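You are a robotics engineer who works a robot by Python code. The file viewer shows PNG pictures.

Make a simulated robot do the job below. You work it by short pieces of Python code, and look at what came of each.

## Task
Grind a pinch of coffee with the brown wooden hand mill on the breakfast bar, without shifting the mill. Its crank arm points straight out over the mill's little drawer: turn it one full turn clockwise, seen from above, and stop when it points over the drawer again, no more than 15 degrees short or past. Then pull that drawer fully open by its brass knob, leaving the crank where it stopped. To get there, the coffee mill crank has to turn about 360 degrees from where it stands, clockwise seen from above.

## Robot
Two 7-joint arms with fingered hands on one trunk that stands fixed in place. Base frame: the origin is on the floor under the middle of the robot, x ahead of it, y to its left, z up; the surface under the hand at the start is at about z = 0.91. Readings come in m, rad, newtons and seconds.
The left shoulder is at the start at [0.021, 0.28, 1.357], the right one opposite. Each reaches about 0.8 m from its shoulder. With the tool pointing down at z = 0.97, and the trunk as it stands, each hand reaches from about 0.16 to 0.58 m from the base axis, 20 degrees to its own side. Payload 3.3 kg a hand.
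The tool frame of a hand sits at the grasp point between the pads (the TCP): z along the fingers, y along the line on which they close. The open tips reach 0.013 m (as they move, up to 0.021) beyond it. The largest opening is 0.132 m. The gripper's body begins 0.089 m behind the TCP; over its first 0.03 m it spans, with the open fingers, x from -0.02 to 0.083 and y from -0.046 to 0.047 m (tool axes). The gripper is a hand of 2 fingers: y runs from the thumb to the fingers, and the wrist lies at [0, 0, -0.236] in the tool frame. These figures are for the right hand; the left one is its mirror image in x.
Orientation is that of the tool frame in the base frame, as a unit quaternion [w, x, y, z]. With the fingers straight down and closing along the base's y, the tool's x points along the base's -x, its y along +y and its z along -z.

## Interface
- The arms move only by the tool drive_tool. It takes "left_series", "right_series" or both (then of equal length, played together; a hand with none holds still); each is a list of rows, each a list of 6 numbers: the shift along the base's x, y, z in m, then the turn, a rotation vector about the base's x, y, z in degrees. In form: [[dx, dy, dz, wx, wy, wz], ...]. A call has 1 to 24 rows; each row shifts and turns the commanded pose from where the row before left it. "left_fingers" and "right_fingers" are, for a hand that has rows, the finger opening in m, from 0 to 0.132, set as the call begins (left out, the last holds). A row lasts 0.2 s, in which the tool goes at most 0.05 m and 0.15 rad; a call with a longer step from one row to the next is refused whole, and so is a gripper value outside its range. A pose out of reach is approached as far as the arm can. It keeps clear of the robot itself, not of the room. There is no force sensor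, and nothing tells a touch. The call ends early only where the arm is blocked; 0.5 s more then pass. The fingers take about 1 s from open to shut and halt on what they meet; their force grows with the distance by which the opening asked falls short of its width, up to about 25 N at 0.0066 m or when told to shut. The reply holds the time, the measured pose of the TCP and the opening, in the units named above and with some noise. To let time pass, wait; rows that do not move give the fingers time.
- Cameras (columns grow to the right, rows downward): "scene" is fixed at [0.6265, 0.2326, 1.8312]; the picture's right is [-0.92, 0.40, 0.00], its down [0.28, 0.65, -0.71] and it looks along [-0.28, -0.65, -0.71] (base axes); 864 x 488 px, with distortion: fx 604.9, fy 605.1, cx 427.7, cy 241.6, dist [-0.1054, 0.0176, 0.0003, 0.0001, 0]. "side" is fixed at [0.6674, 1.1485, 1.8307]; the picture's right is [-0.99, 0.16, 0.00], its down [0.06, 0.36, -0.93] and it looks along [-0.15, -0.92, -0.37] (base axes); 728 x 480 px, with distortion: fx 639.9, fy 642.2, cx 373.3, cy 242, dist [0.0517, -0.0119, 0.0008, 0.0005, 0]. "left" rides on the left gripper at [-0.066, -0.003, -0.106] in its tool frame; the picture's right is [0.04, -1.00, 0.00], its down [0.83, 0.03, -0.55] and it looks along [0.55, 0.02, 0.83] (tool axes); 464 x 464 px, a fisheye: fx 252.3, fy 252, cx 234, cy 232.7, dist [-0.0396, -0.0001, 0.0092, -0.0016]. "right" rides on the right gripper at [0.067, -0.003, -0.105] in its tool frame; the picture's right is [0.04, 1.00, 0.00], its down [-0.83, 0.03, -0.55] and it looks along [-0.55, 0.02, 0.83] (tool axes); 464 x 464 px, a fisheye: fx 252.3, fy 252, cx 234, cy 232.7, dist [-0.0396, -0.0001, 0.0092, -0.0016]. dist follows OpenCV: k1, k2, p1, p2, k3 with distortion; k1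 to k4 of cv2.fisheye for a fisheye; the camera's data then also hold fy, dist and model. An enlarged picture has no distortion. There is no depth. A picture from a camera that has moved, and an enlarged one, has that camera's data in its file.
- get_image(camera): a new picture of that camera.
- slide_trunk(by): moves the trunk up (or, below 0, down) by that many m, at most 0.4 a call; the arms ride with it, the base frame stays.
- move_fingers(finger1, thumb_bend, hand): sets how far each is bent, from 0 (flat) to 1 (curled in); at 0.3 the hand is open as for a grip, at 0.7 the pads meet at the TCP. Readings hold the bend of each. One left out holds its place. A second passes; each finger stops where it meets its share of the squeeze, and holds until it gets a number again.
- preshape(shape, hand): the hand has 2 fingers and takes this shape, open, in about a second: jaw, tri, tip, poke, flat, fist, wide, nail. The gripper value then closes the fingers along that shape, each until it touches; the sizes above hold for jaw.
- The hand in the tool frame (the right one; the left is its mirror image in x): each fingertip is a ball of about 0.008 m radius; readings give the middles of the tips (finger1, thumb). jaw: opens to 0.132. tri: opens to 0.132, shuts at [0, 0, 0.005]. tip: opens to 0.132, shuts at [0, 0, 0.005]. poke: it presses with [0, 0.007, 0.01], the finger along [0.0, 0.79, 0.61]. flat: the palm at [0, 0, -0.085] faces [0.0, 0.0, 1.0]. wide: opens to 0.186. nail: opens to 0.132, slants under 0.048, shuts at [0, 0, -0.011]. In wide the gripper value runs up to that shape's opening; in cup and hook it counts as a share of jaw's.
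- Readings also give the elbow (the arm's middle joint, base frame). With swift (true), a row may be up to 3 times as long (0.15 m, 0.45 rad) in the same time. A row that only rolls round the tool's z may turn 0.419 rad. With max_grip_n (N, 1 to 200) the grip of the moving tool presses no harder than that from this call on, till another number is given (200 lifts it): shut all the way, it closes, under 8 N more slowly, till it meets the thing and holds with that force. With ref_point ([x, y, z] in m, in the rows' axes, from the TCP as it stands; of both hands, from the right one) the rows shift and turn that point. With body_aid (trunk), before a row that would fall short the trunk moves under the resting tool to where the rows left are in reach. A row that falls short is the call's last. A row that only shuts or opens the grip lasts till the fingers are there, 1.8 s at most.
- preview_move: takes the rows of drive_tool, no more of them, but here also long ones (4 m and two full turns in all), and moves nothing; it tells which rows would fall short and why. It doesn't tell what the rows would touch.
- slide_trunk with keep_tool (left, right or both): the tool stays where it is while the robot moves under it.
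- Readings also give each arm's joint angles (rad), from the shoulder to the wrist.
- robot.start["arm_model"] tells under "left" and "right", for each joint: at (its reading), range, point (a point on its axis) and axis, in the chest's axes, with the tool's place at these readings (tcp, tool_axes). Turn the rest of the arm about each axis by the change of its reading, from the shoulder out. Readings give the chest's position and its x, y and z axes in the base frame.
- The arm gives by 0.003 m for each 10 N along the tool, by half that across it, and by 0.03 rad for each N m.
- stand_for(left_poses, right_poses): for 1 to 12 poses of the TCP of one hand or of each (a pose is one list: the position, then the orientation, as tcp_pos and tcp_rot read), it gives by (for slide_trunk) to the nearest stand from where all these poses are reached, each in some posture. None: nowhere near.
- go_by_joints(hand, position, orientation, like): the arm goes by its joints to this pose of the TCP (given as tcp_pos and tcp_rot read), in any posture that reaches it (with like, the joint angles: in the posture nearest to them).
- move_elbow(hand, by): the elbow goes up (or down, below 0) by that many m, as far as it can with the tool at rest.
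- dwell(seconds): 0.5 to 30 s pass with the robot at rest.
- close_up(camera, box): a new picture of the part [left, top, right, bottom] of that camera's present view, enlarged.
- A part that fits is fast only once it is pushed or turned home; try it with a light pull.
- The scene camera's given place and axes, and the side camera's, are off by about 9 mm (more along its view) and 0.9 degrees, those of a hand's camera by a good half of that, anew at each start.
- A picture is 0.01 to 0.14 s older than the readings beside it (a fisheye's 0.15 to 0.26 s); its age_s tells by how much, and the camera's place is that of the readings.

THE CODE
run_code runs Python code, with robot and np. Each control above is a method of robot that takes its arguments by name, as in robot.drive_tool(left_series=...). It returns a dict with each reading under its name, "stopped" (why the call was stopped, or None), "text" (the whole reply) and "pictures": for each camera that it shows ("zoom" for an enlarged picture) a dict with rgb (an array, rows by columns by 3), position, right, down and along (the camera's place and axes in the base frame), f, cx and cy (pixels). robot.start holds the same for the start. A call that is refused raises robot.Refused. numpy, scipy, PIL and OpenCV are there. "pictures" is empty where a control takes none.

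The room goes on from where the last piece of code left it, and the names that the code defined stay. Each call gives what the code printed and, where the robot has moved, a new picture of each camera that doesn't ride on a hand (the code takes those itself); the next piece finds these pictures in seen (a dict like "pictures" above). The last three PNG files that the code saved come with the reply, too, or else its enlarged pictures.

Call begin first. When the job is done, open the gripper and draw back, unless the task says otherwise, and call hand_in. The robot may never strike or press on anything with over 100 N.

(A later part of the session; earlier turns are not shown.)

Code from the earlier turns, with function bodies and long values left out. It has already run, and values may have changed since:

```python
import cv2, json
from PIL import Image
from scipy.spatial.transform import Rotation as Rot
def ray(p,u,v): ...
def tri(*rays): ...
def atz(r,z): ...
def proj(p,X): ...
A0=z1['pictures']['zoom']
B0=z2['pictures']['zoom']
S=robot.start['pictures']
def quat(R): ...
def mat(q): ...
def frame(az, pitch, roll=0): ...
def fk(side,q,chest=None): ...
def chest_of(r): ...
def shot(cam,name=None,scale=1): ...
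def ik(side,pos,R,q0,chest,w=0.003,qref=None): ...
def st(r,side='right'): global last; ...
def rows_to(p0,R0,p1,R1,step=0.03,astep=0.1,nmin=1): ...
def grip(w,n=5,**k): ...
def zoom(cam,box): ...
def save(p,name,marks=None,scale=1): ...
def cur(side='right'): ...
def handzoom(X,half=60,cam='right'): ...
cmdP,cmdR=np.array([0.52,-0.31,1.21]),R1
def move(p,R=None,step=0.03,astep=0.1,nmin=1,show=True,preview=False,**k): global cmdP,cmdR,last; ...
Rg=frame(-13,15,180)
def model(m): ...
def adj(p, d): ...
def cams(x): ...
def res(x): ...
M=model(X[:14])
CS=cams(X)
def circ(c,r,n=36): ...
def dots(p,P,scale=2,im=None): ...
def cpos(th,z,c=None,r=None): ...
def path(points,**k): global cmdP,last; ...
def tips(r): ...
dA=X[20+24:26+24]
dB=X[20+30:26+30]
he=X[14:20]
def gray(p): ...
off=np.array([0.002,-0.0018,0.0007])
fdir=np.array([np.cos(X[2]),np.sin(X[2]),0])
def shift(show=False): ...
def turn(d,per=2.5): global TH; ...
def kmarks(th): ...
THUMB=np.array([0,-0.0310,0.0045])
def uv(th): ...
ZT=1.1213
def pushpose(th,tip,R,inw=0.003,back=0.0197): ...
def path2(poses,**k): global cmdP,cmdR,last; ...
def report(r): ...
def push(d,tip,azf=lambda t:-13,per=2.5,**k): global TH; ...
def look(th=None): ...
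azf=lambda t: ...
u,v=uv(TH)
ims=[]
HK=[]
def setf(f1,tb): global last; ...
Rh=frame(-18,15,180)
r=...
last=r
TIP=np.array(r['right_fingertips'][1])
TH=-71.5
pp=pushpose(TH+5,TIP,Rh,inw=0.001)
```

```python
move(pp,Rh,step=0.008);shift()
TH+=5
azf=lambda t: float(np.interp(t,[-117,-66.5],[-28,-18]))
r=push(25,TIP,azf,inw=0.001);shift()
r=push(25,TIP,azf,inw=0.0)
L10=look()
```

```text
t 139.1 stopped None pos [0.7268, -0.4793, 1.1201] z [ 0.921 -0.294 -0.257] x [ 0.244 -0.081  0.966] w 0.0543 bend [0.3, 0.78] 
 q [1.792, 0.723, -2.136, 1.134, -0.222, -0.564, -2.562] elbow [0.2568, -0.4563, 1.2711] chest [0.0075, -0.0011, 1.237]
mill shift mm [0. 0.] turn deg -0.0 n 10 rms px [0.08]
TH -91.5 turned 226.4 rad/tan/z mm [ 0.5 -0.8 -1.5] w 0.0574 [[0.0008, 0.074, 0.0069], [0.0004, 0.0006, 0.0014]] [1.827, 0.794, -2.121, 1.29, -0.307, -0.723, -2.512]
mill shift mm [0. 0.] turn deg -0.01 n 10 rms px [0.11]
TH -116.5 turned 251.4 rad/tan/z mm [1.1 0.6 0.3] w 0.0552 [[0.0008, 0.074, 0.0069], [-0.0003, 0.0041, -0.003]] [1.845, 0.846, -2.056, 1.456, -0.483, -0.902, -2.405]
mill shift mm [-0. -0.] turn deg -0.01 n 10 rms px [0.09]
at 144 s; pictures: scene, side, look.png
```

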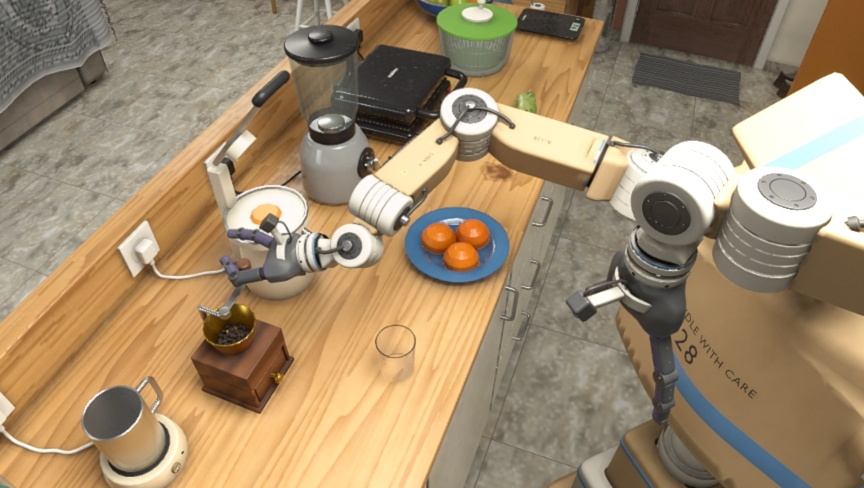

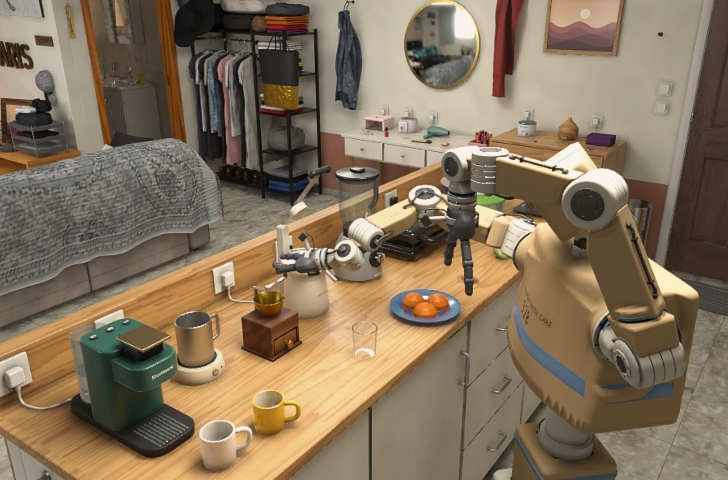

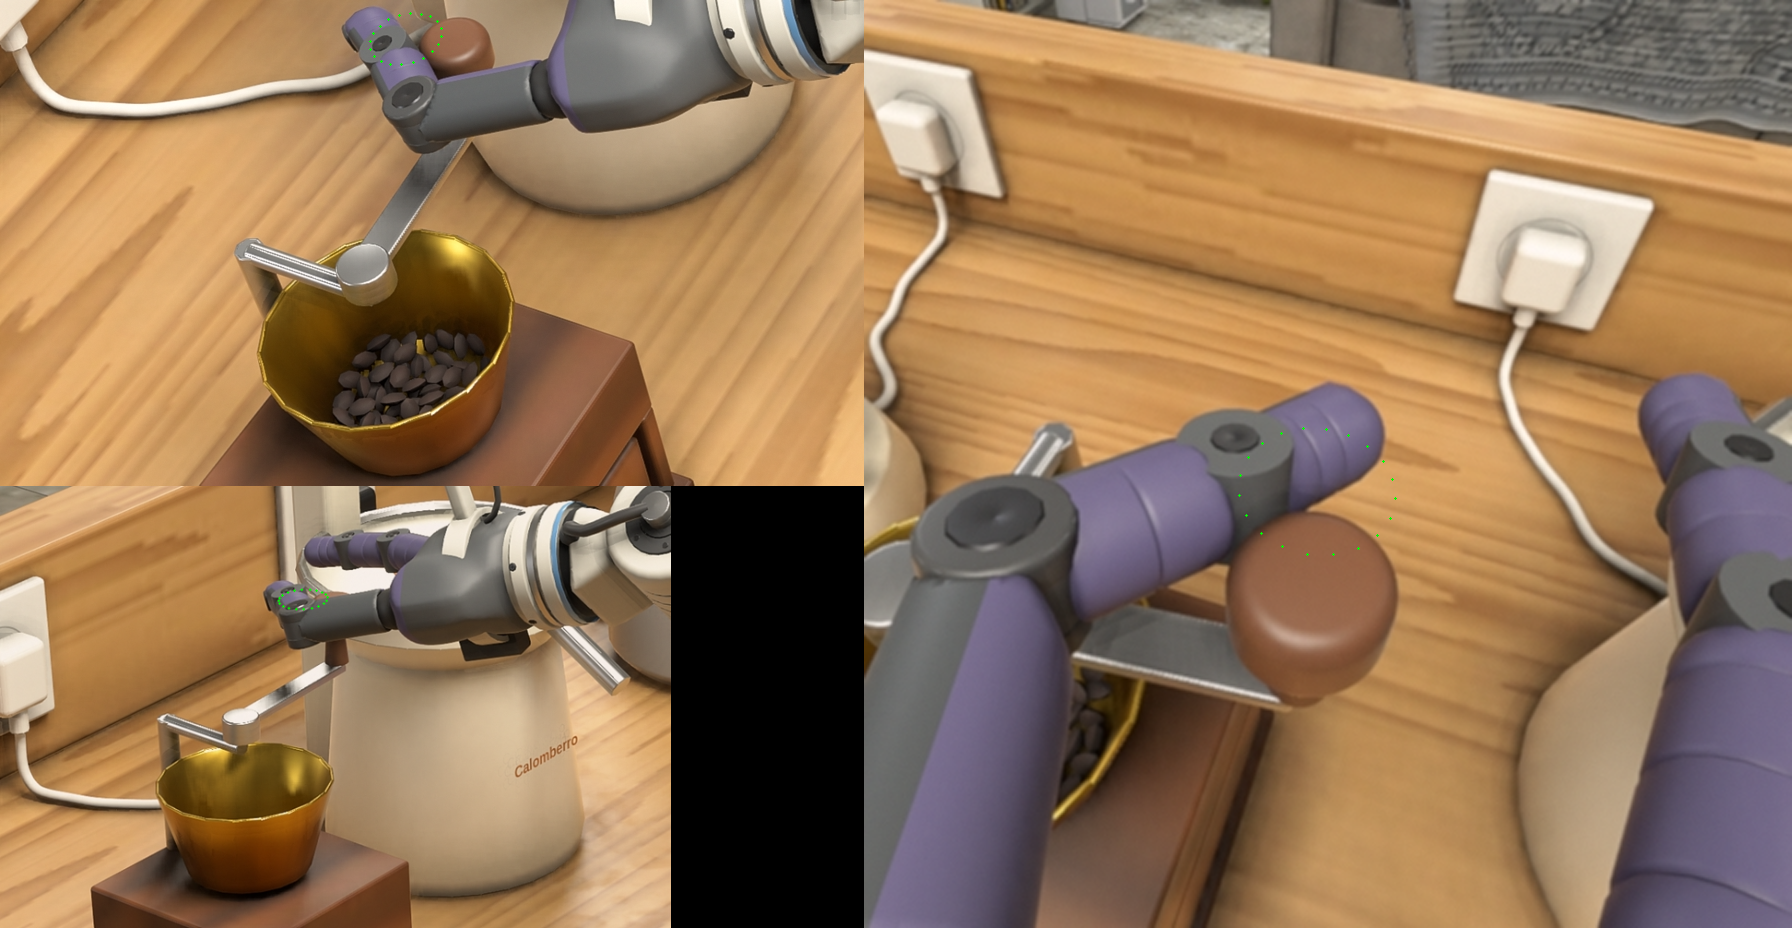

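```python
u,v=uv(TH)
move(cmdP-0.005*v,show=False)
move(cmdP+[0,0,0.04],step=0.012,show=False)
Rf=frame(0,15,180)
move(np.array([0.645,-0.47,1.165]),Rf,show=False)
r=grip(0.132,n=6)
r=setf(0.77,0.3)
r=robot.dwell(seconds=1.0);last=r;print(r['right_bend'],r['right_fingertips'])
st(r)
L11=look(-129)
```

```text
[0.77, 0.31] [[-0.0002, -0.0041, -0.0031], [0.0006, -0.0789, 0.0037]]
[0.77, 0.31] [[-0.0002, -0.0041, -0.0031], [0.0006, -0.0789, 0.0037]]
[0.77, 0.31] [[-0.0002, -0.0041, -0.0031], [0.0006, -0.0789, 0.0037]]
t 153.4 stopped None pos [0.6436, -0.4701, 1.1667] z [ 0.968 -0.001 -0.253] x [ 0.253 -0.002  0.968] w 0.0594 bend [0.77, 0.31] 
 q [2.009, 1.159, -2.124, 1.602, -0.168, -0.349, -2.871] elbow [0.1581, -0.5371, 1.2814] chest [0.0065, -0.0031, 1.2371]
mill shift mm [-0.  0.] turn deg -0.02 n 10 rms px [0.21]
at 153 s; pictures: scene, side, look.png
```

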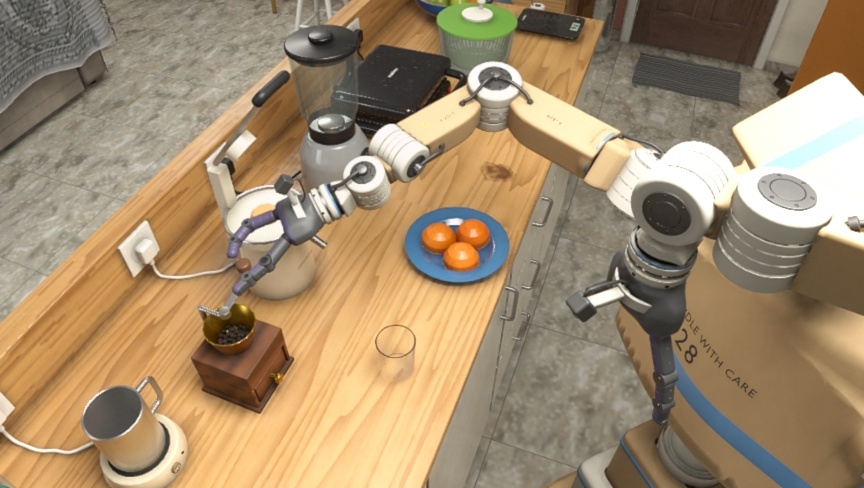

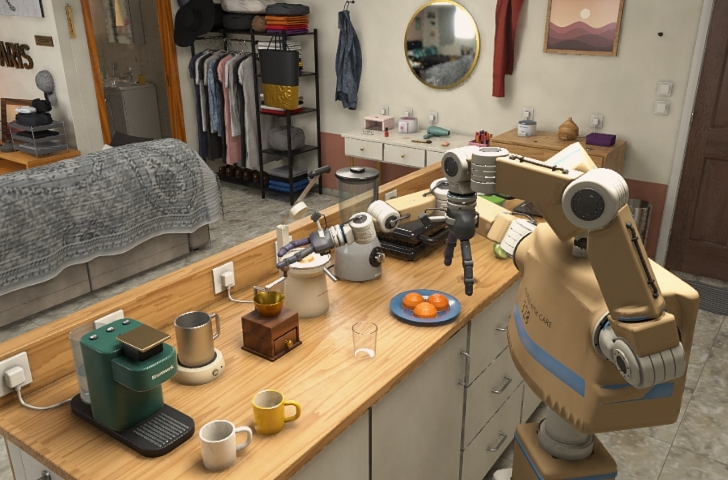

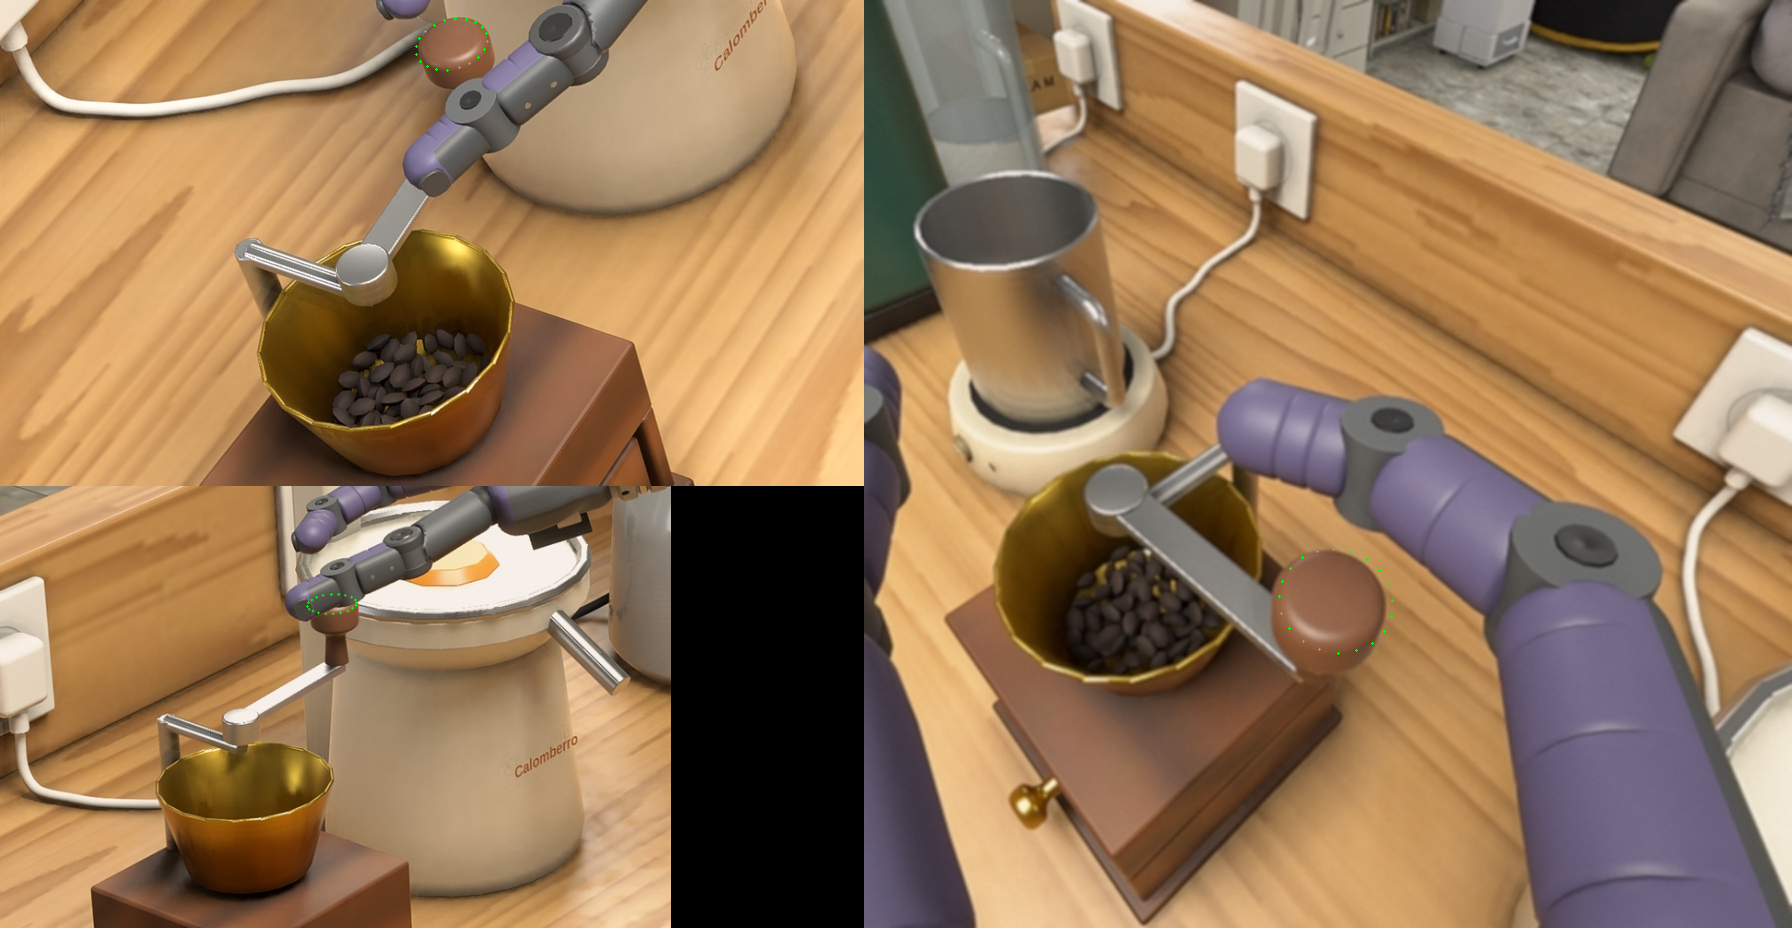

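```python
TH=-130.
TIP=np.array(last['right_fingertips'][0]);TIP[0]=0
azf=lambda t: float(np.interp(t,[-225,-150,-124],[-13,-8,-4]))
R0_=frame(-4,15,180);pp=pushpose(TH+6,TIP,R0_,inw=0.002);print(pp,'knob in tool',R0_.T@(cpos(TH,ZT)-pp))
P=[(pp+[0,0,0.03],R0_),(pp,R0_)]+[(pushpose(t,TIP,frame(azf(t),15,180),inw=0.002),frame(azf(t),15,180)) for t in np.arange(-129,-226,-5)]
rows=[];p0,R0=cmdP,cmdR
for p,R in P:
    rows.append([float(x) for x in np.r_[p-p0,np.degrees(Rot.from_matrix(R@R0.T).as_rotvec())]]);p0,R0=p,R
txt=robot.preview_move(right_series=rows)['text'];print(txt)
assert txt.startswith('every row')
move(pp+[0,0,0.03],R0_,step=0.015,show=False)
move(pp,step=0.008);shift()
TH+=6
r=push(26,TIP,azf,inw=0.002);shift()
r=push(30,TIP,azf,inw=0.002)
L12=look()
```

```text
[ 0.6537 -0.4987  1.1205] knob in tool [-0.0064 -0.0165 -0.0269]
every row is in reach
right fingertips at the last pose, as now bent (base frame): [[0.609, -0.387, 1.12], [0.632, -0.316, 1.119]]
t 155.5 stopped None pos [0.6536, -0.4986, 1.1219] z [ 0.962 -0.071 -0.262] x [ 0.262 -0.017  0.965] w 0.0594 bend [0.77, 0.31] 
 q [1.904, 1.114, -2.196, 1.497, -0.024, -0.37, -2.859] elbow [0.17, -0.5296, 1.2707] chest [0.0068, -0.0032, 1.237]
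mill shift mm [-0.  0.] turn deg -0.03 n 10 rms px [0.3]
TH -150.0 turned 284.9 rad/tan/z mm [ 1.5  0.2 -1.5] w 0.0603 [[-0.0008, -0.0046, -0.0047], [0.0001, -0.0791, 0.0041]] [1.932, 1.173, -2.182, 1.712, -0.079, -0.595, -2.843]
mill shift mm [-0.  0.] turn deg -0.02 n 10 rms px [0.23]
TH -180.0 turned 314.9 rad/tan/z mm [ 1.4 -0.7 -0.1] w 0.0584 [[0.0001, -0.0056, -0.0048], [-0.0003, -0.0782, 0.0038]] [1.932, 1.168, -2.155, 1.878, -0.134, -0.798, -2.793]
mill shift mm [-0. -0.] turn deg -0.0 n 10 rms px [0.03]
at 161 s; pictures: scene, side, look.png
```

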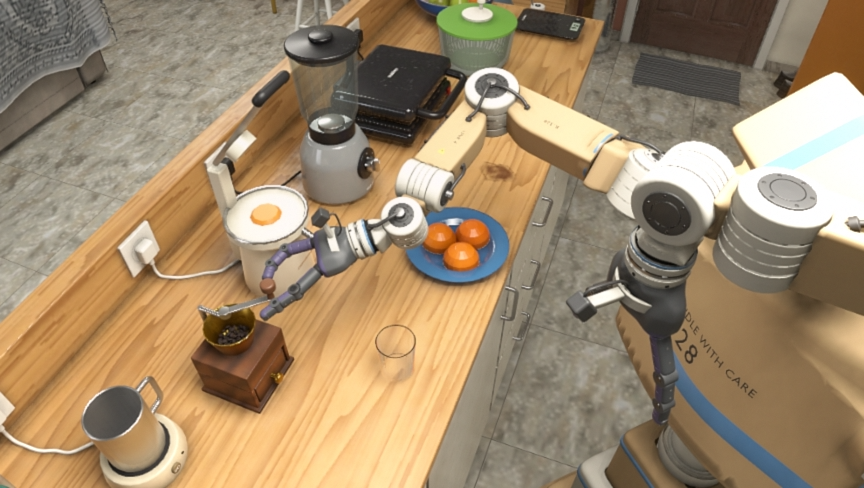

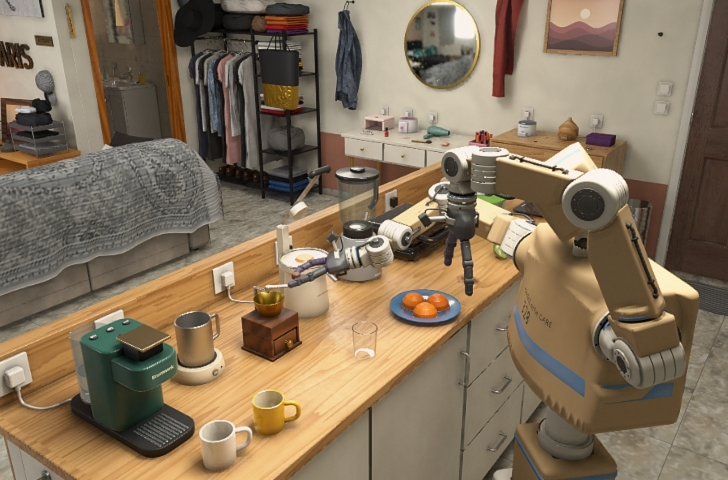

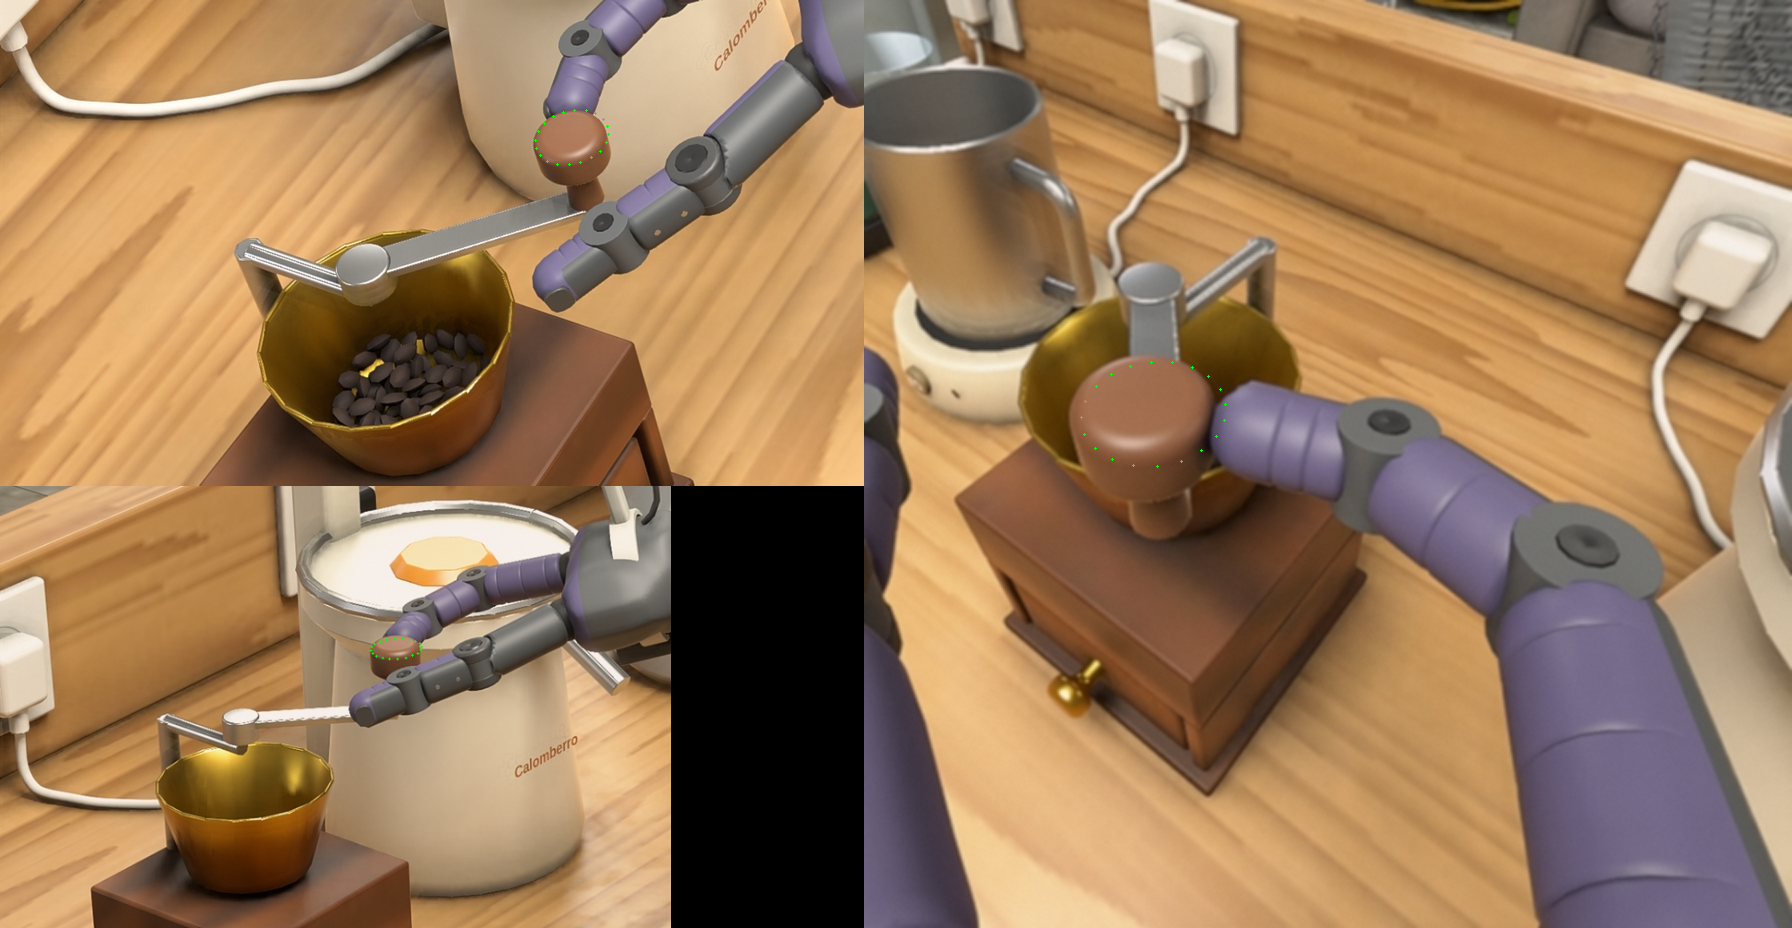

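```python
TIP=np.array([0,-0.0052,-0.0045])
r=push(22,TIP,azf,inw=0.002);shift()
r=push(16,TIP,azf,inw=0.002,per=1.6)
L13=look()
```

```text
TH -202.0 turned 336.9 rad/tan/z mm [ 0.5 -0.8 -0.6] w 0.0587 [[0.0003, -0.0052, -0.0053], [-0.0003, -0.0782, 0.0038]] [1.911, 1.096, -2.121, 1.916, -0.211, -0.909, -2.698]
mill shift mm [-0. -0.] turn deg -0.01 n 10 rms px [0.04]
TH -218.0 turned 352.9 rad/tan/z mm [ 1.1  0.6 -0.9] w 0.0552 [[-0.0002, -0.0085, -0.0061], [-0.0007, -0.0785, 0.0031]] [1.932, 0.997, -2.126, 1.909, -0.337, -0.983, -2.541]
mill shift mm [-0. -0.] turn deg -0.0 n 10 rms px [0.05]
at 166 s; pictures: scene, side, look.png
```

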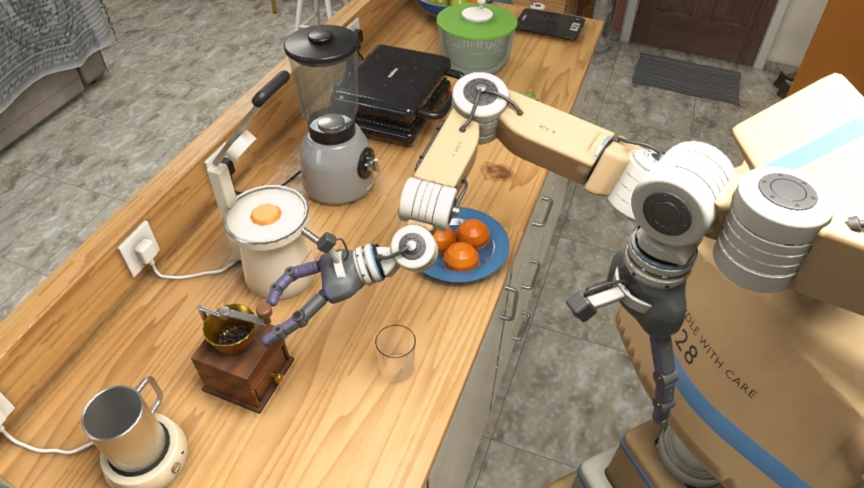

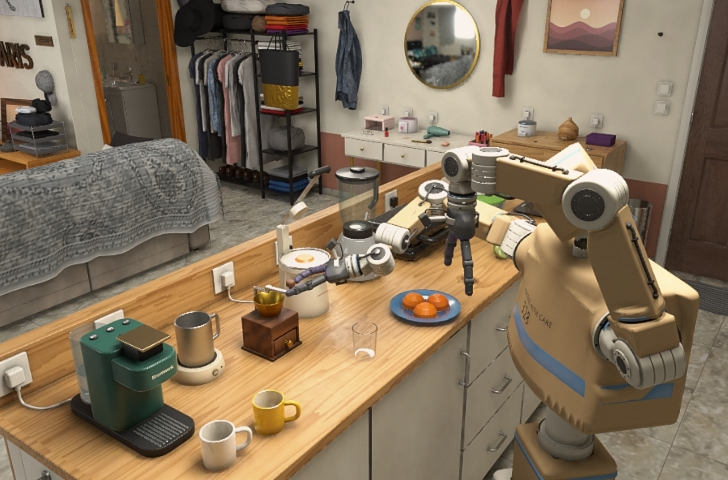

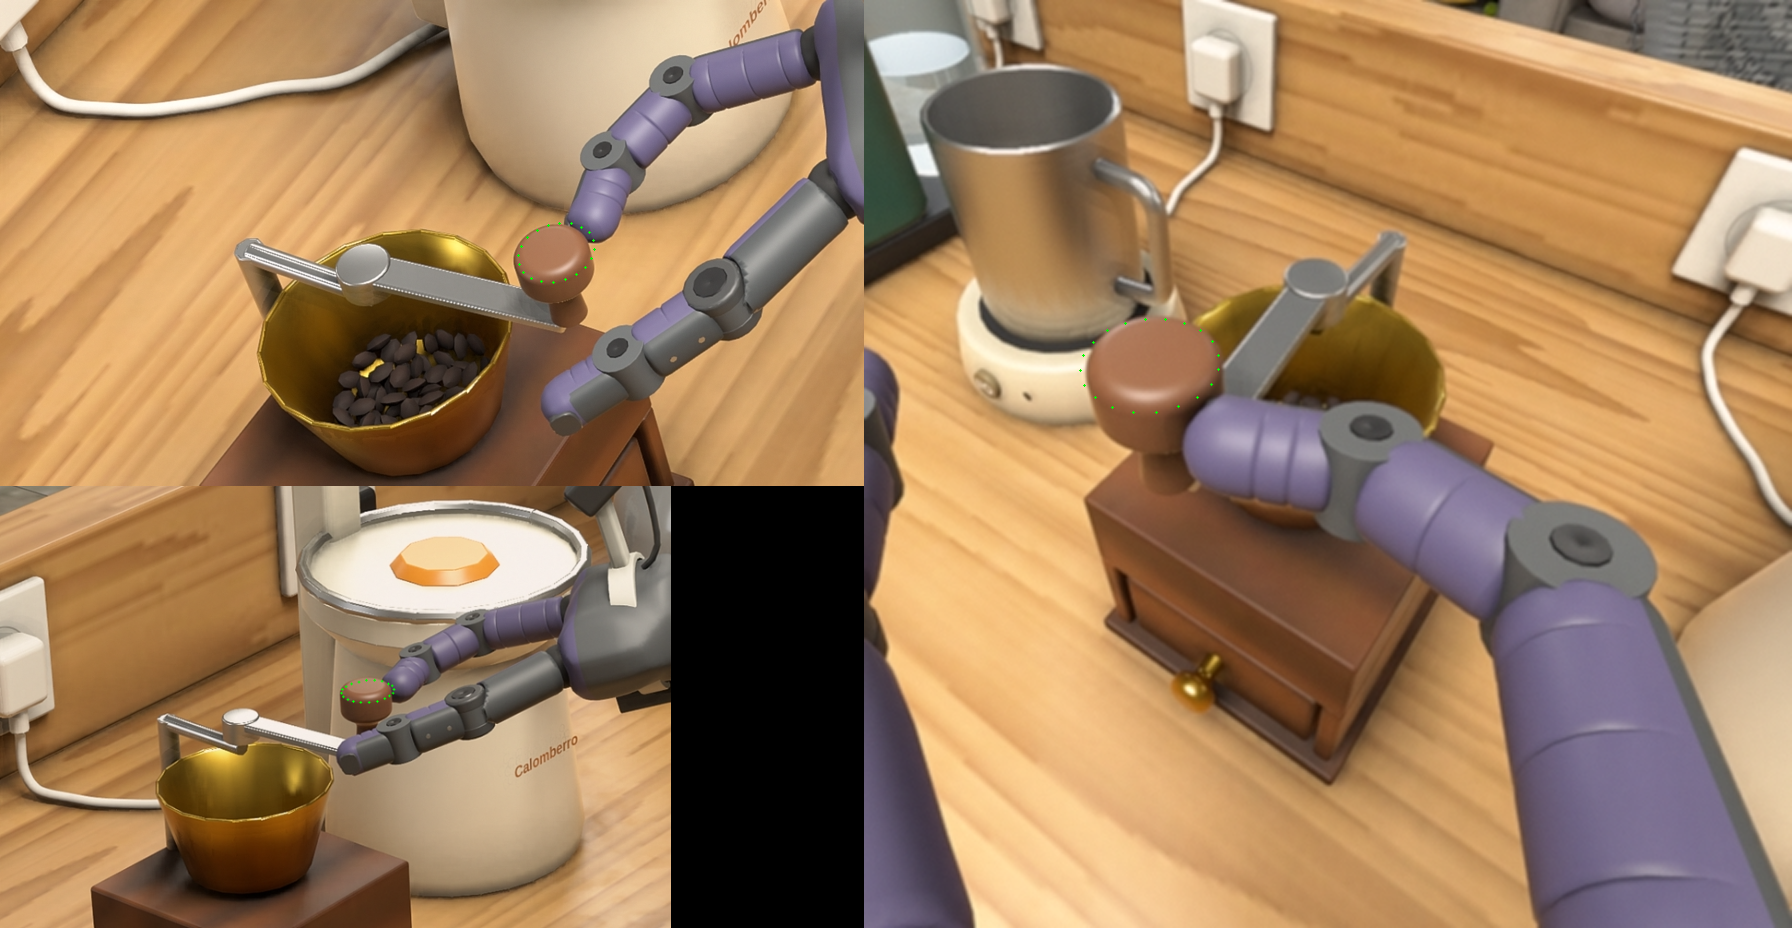

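```python
r=push(7.5,TIP,azf,inw=0.002,per=1.25)
u,v=uv(TH)
move(cmdP-0.012*v,step=0.006,show=False)
move(cmdP+[-0.03,0.0,0.035],step=0.012,show=False)
r=grip(0.132,n=6);last=r
move(np.array([0.52,-0.36,1.19]),Rg)
shift()
A1=zoom('scene',[170,280,320,430]);B1=zoom('side',[220,270,320,370])
Image.fromarray(np.hstack([save(A0,None)[:,200:650],save(A1,None)[:,200:650]])).save('cmpA.png')
Image.fromarray(np.hstack([save(B0,None)[:,180:560],save(B1,None)[:,180:560]])).save('cmpB.png')
def crank_angle(A1):
    g0,g1=gray(A0),gray(A1);T=g0[78:132,460:525]
    c=cv2.matchTemplate(g1[30:190,410:580],T,cv2.TM_CCOEFF_NORMED);_,mx,_,(i,j)=cv2.minMaxLoc(c)
    d=np.array([410+i-460,30+j-78]);cam=adj(A0,dA)
    J=proj(cam,cpos(133.9,1.129,c=M['hub']))[0]-proj(cam,cpos(134.9,1.129,c=M['hub']))[0]
    print('knob moved px',d,'match',round(mx,3),'degrees past start',round(float(d@J/(J@J)),1))
crank_angle(A1)
```

```text
TH -225.5 turned 360.4 rad/tan/z mm [ 0.9 -2.2  0.7] w 0.0595 [[0.0011, -0.004, -0.0039], [0.0004, -0.0779, 0.0039]] [1.918, 0.962, -2.093, 1.897, -0.4, -1.004, -2.487]
t 173.4 stopped None pos [0.5187, -0.3599, 1.1868] z [ 0.941 -0.215 -0.263] x [ 0.256 -0.061  0.965] w 0.1321 bend [0.3, 0.3] 
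 q [2.231, 0.826, -2.026, 2.32, -1.47, -0.967, -1.414] elbow [0.2045, -0.4775, 1.3577] chest [0.0073, -0.002, 1.2365]
mill shift mm [-0.  0.] turn deg -0.02 n 10 rms px [0.07]
knob moved px [ 2 -3] match 0.96 degrees past start -1.4
at 173 s; pictures: scene, side, cmpA.png, cmpB.png
```

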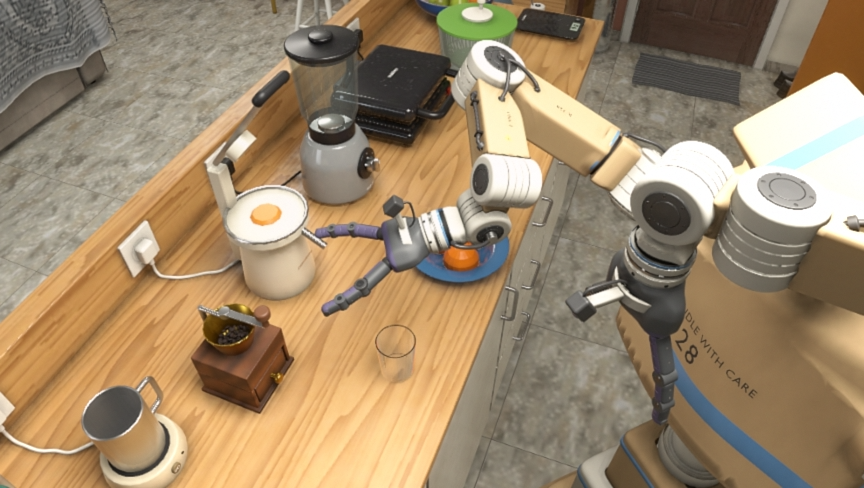

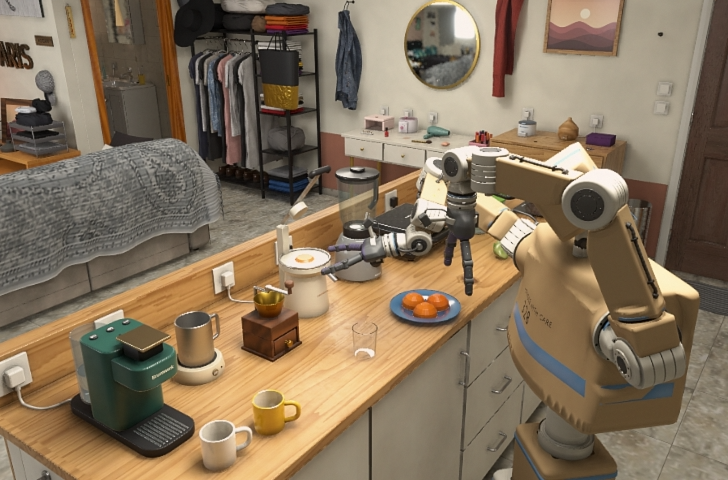

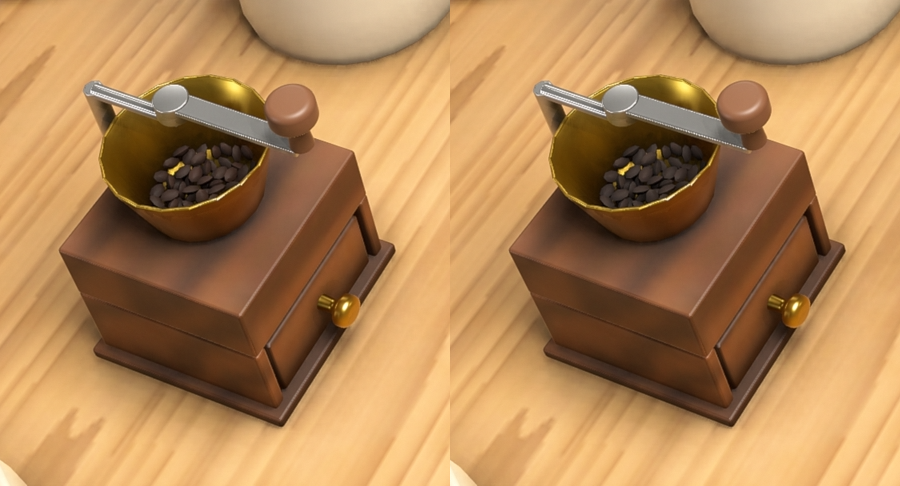

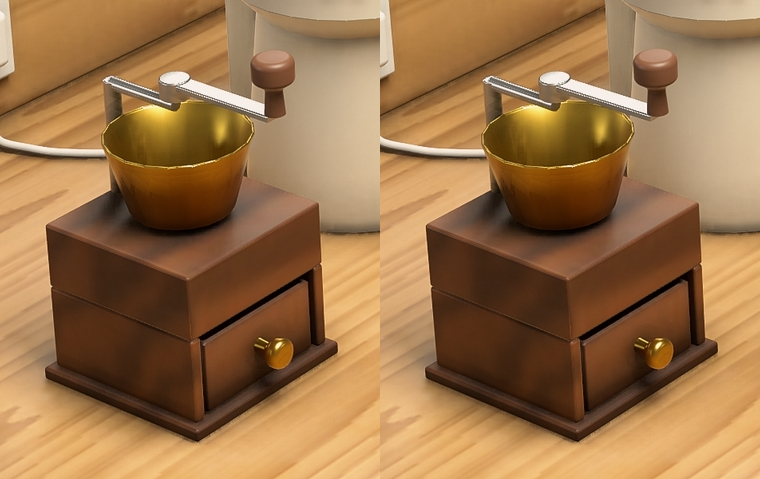

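```python
gz1=zoom('scene',[340,305,460,395]);gz2=zoom('side',[325,305,405,375])
for k,a,b in [('glass rim',(396,341),(365,328)),('glassbot',(397,367),(365,353))]:
    print(k,*tri(ray(adj(S['scene'],dA),*a),ray(adj(S['side'],dB),*b)))
print('base',*tri(ray(CS['A'],482,426),ray(CS['B'],377,441)))
DK=M['dknob']-off;print(DK,fdir)
chn=chest_of(last);q=np.array(last['right_joint angles'])
for dz in (0,-0.08):
  chx=(chn[0]+[0,0,dz],chn[1])
  for pitch in (25,32):
    R=frame(-45,pitch,180);qq=q.copy()
    print('dz',dz,'pitch',pitch)
    for p in (np.array([0.56,-0.28,1.15]),DK+0.07*fdir+[0,0,0.05],DK,DK+0.04*fdir,DK+0.08*fdir,DK+0.12*fdir):
        qq,e=ik('right',p,R,qq,chx);P=fk('right',qq,chx)[2];print('  ',p,qq.round(2),round(e,4),'elb',P[3],'j5',P[4],'wr',P[5])
```

```text
glass rim [ 0.4306 -0.333   0.9969] [0.0002, 0.0002]
glassbot [ 0.4318 -0.3314  0.9218] [0.0003, 0.0003]
base [ 0.6778 -0.3427  0.9136] [0.0001, 0.0001]
[ 0.6274 -0.3747  0.9441] [-0.7061  0.7081  0.    ]
dz 0 pitch 25
   [ 0.56 -0.28  1.15] [ 2.23 -0.16 -2.42  1.5  -1.46 -0.15 -0.9 ] 0.0001 elb [ 0.2644 -0.2155  1.3911] j5 [ 0.3705 -0.0819  1.2867] wr [ 0.4084 -0.1288  1.2499]
   [ 0.578  -0.3252  0.9941] [ 1.81 -0.1  -2.56  1.33 -1.36 -0.45 -0.81] 0.0 elb [ 0.3104 -0.2345  1.2774] j5 [ 0.407  -0.1247  1.141 ] wr [ 0.4265 -0.1738  1.094 ]
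   [ 0.6274 -0.3747  0.9441] [ 1.6  -0.   -2.56  0.94 -1.12 -0.53 -1.17] 0.0001 elb [ 0.3156 -0.2638  1.2171] j5 [ 0.4567 -0.1843  1.0997] wr [ 0.4758 -0.2234  1.0439]
   [ 0.5992 -0.3464  0.9441] [ 1.62 -0.04 -2.5   1.08 -1.27 -0.58 -1.01] 0.0 elb [ 0.3152 -0.2526  1.2243] j5 [ 0.4342 -0.1523  1.0986] wr [ 0.4477 -0.195   1.0439]
   [ 0.5709 -0.3181  0.9441] [ 1.63 -0.09 -2.46  1.19 -1.41 -0.59 -0.85] 0.0 elb [ 0.3134 -0.2368  1.2262] j5 [ 0.4092 -0.1195  1.0955] wr [ 0.4194 -0.1667  1.0439]
   [ 0.5427 -0.2898  0.9441] [ 1.67 -0.21 -2.56  1.3  -1.46 -0.46 -0.65] 0.0018 elb [ 0.3064 -0.2028  1.2366] j5 [ 0.375  -0.0866  1.0889] wr [ 0.3923 -0.1391  1.0448]
dz 0 pitch 32
   [ 0.56 -0.28  1.15] [ 2.24 -0.07 -2.33  1.44 -1.46 -0.1  -1.04] 0.0001 elb [ 0.2657 -0.2391  1.3971] j5 [ 0.3807 -0.0961  1.3176] wr [ 0.4181 -0.1385  1.2752]
   [ 0.578  -0.3252  0.9941] [ 1.88 -0.03 -2.51  1.36 -1.28 -0.36 -0.92] 0.0 elb [ 0.3092 -0.2538  1.2979] j5 [ 0.4149 -0.1406  1.1713] wr [ 0.4362 -0.1835  1.1193]
   [ 0.6274 -0.3747  0.9441] [ 1.67  0.04 -2.56  0.98 -1.06 -0.4  -1.22] 0.0001 elb [ 0.3167 -0.2748  1.2381] j5 [ 0.4628 -0.1971  1.1257] wr [ 0.4856 -0.2331  1.0693]
   [ 0.5992 -0.3464  0.9441] [ 1.7   0.01 -2.51  1.14 -1.18 -0.45 -1.07] 0.0 elb [ 0.3162 -0.2653  1.248 ] j5 [ 0.4399 -0.1663  1.126 ] wr [ 0.4574 -0.2047  1.0693]
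   [ 0.5709 -0.3181  0.9441] [ 1.72 -0.04 -2.46  1.26 -1.31 -0.47 -0.92] 0.0 elb [ 0.3149 -0.251   1.2525] j5 [ 0.4149 -0.1344  1.1243] wr [ 0.4292 -0.1764  1.0693]
   [ 0.5427 -0.2898  0.9441] [ 1.72 -0.1  -2.42  1.36 -1.43 -0.46 -0.76] 0.0 elb [ 0.3124 -0.2325  1.2534] j5 [ 0.3874 -0.1022  1.1213] wr [ 0.4009 -0.1481  1.0693]
dz -0.08 pitch 25
   [ 0.56 -0.28  1.15] [ 2.4  -0.14 -2.39  1.42 -1.46 -0.03 -1.1 ] 0.0001 elb [ 0.2359 -0.2206  1.35  ] j5 [ 0.3643 -0.0834  1.2813] wr [ 0.4084 -0.1288  1.2498]
   [ 0.578  -0.3252  0.9941] [ 2.05 -0.09 -2.55  1.47 -1.35 -0.31 -0.85] 0.0 elb [ 0.293  -0.2379  1.2646] j5 [ 0.3984 -0.1254  1.1371] wr [ 0.4265 -0.1738  1.0939]
   [ 0.6274 -0.3747  0.9441] [ 1.84  0.03 -2.56  1.15 -1.19 -0.45 -1.13] 0.0 elb [ 0.3125 -0.2724  1.2061] j5 [ 0.4528 -0.1816  1.0961] wr [ 0.4759 -0.2233  1.0439]
   [ 0.5992 -0.3464  0.9441] [ 1.86 -0.01 -2.51  1.29 -1.33 -0.47 -0.97] 0.0 elb [ 0.3104 -0.259   1.2139] j5 [ 0.4278 -0.1497  1.0944] wr [ 0.4477 -0.195   1.0439]
   [ 0.5709 -0.3181  0.9441] [ 1.87 -0.07 -2.46  1.4  -1.45 -0.45 -0.81] 0.0 elb [ 0.3078 -0.2415  1.2179] j5 [ 0.4003 -0.1176  1.0911] wr [ 0.4194 -0.1667  1.0439]
   [ 0.5427 -0.2898  0.9441] [ 1.93 -0.21 -2.53  1.52 -1.46 -0.32 -0.62] 0.0 elb [ 0.2969 -0.204   1.2311] j5 [ 0.3646 -0.0866  1.084 ] wr [ 0.3912 -0.1384  1.0439]
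dz -0.08 pitch 32
   [ 0.56 -0.28  1.15] [ 2.4  -0.08 -2.34  1.33 -1.46  0.05 -1.23] 0.0002 elb [ 0.237  -0.2353  1.3528] j5 [ 0.3736 -0.0957  1.3097] wr [ 0.4181 -0.1385  1.2751]
   [ 0.578  -0.3252  0.9941] [ 2.08 -0.   -2.47  1.45 -1.32 -0.25 -0.98] 0.0 elb [ 0.2908 -0.2621  1.2763] j5 [ 0.4075 -0.1411  1.168 ] wr [ 0.4362 -0.1835  1.1193]
   [ 0.6274 -0.3747  0.9441] [ 1.9   0.06 -2.56  1.16 -1.12 -0.31 -1.21] 0.0 elb [ 0.3092 -0.2822  1.2231] j5 [ 0.4582 -0.1949  1.1221] wr [ 0.4856 -0.2331  1.0693]
   [ 0.5992 -0.3464  0.9441] [ 1.93  0.03 -2.51  1.31 -1.23 -0.34 -1.06] 0.0 elb [ 0.3064 -0.2712  1.2337] j5 [ 0.4333 -0.1643  1.122 ] wr [ 0.4574 -0.2047  1.0693]
   [ 0.5709 -0.3181  0.9441] [ 1.95 -0.02 -2.46  1.43 -1.34 -0.34 -0.91] 0.0 elb [ 0.3036 -0.2558  1.2404] j5 [ 0.4063 -0.1332  1.1203] wr [ 0.4292 -0.1764  1.0693]
   [ 0.5427 -0.2898  0.9441] [ 1.97 -0.08 -2.41  1.53 -1.44 -0.31 -0.76] 0.0 elb [ 0.3001 -0.2366  1.2442] j5 [ 0.3772 -0.1023  1.1176] wr [ 0.4009 -0.1481  1.0693]
at 173 s; pictures: 290_zoom.png, 291_zoom.png
```

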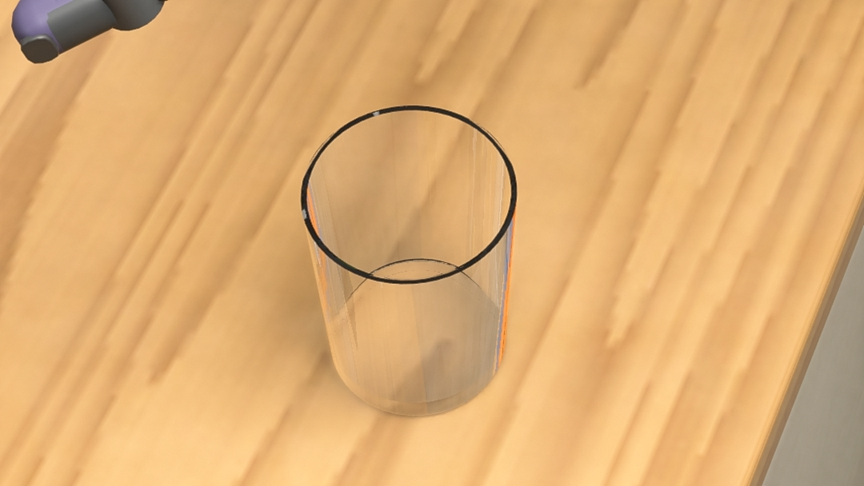

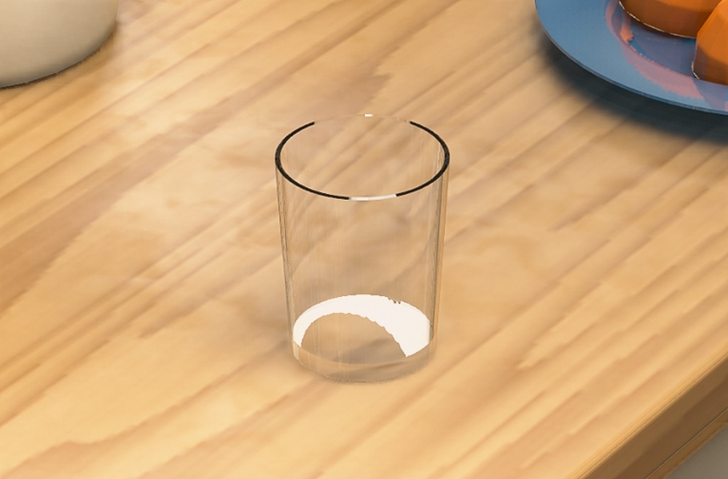

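```python
lrows=[[0.004,0.03,0.0,0,0,0]]*5
txt=robot.preview_move(left_series=lrows)['text'];print(txt)
if txt.startswith('every row'):
    r=robot.drive_tool(left_series=lrows);st(r,'left')
Rd=frame(-43,30,180)
W1=np.array([0.575,-0.32,1.15]);W2=DK+0.055*fdir+[0,0,0.04]
def pv(wps):
    rows=[];p0,R0=cmdP,cmdR
    for p,R in wps:
        rows.append([float(x) for x in np.r_[p-p0,np.degrees(Rot.from_matrix(R@R0.T).as_rotvec())]]);p0,R0=p,R
    t=robot.preview_move(right_series=rows)['text'];print(t);return t.startswith('every row')
pv([(W1,Rd),(W2,Rd),(DK,Rd),(DK+0.1*fdir,Rd)])
```

```text
every row is in reach
left fingertips at the last pose, as now bent (base frame): [[0.302, 0.206, 1.277], [0.302, 0.057, 1.277]]
t 176.2 stopped None pos [0.3017, 0.131, 1.2804] z [ 0.     0.002 -1.   ] x [-1.  0.  0.] w 0.1318 bend [0.3, 0.3] 
 q [2.972, 0.017, -2.293, 1.546, -1.068, 1.395, -1.794] elbow [0.0961, 0.2626, 1.5216] chest [0.0066, -0.0018, 1.2355]
every row is in reach
right fingertips at the last pose, as now bent (base frame): [[0.51, -0.362, 0.94], [0.61, -0.253, 0.94]]
at 176 s; pictures: scene, side
```

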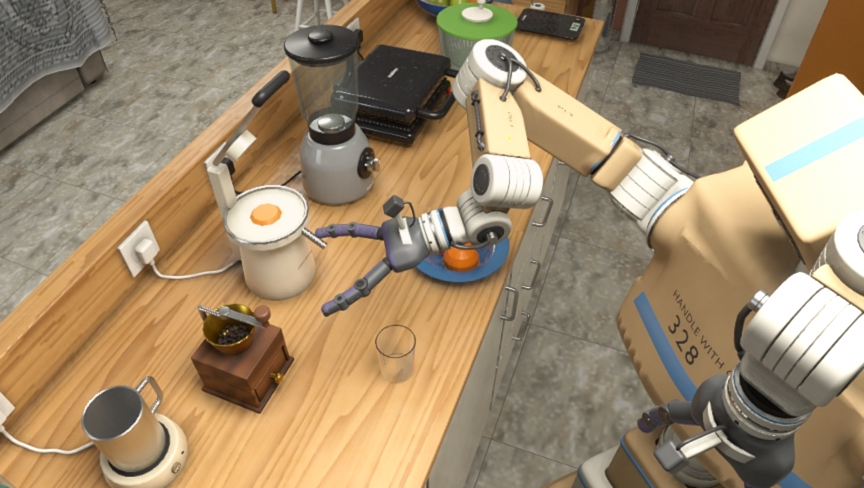

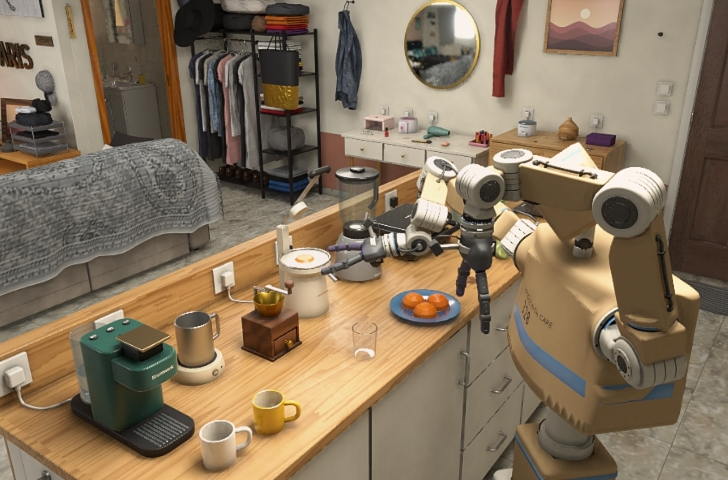

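```python
r=grip(0.04,n=5);last=r
W1=DK+0.085*fdir+[0,0,0.2]
move(W1,Rd,step=0.02,astep=0.06)
move(DK+0.075*fdir+[0,0,0.09],step=0.02)
```

```text
t 182.4 stopped None pos [0.5676, -0.3137, 1.1431] z [ 0.633 -0.591 -0.5  ] x [ 0.367 -0.34   0.866] w 0.0417 bend [0.58, 0.57] 
 q [2.267, 0.014, -2.407, 1.578, -1.379, -0.19, -1.007] elbow [0.2637, -0.2649, 1.4032] chest [0.0072, -0.0016, 1.2368]
t 184.0 stopped None pos [0.5732, -0.3232, 1.0319] z [ 0.63  -0.595 -0.498] x [ 0.365 -0.339  0.867] w 0.0417 bend [0.58, 0.57] 
 q [1.993, -0.024, -2.496, 1.508, -1.326, -0.365, -0.869] elbow [0.2974, -0.2564, 1.3311] chest [0.0077, -0.0016, 1.2367]
at 184 s; pictures: scene, side
```

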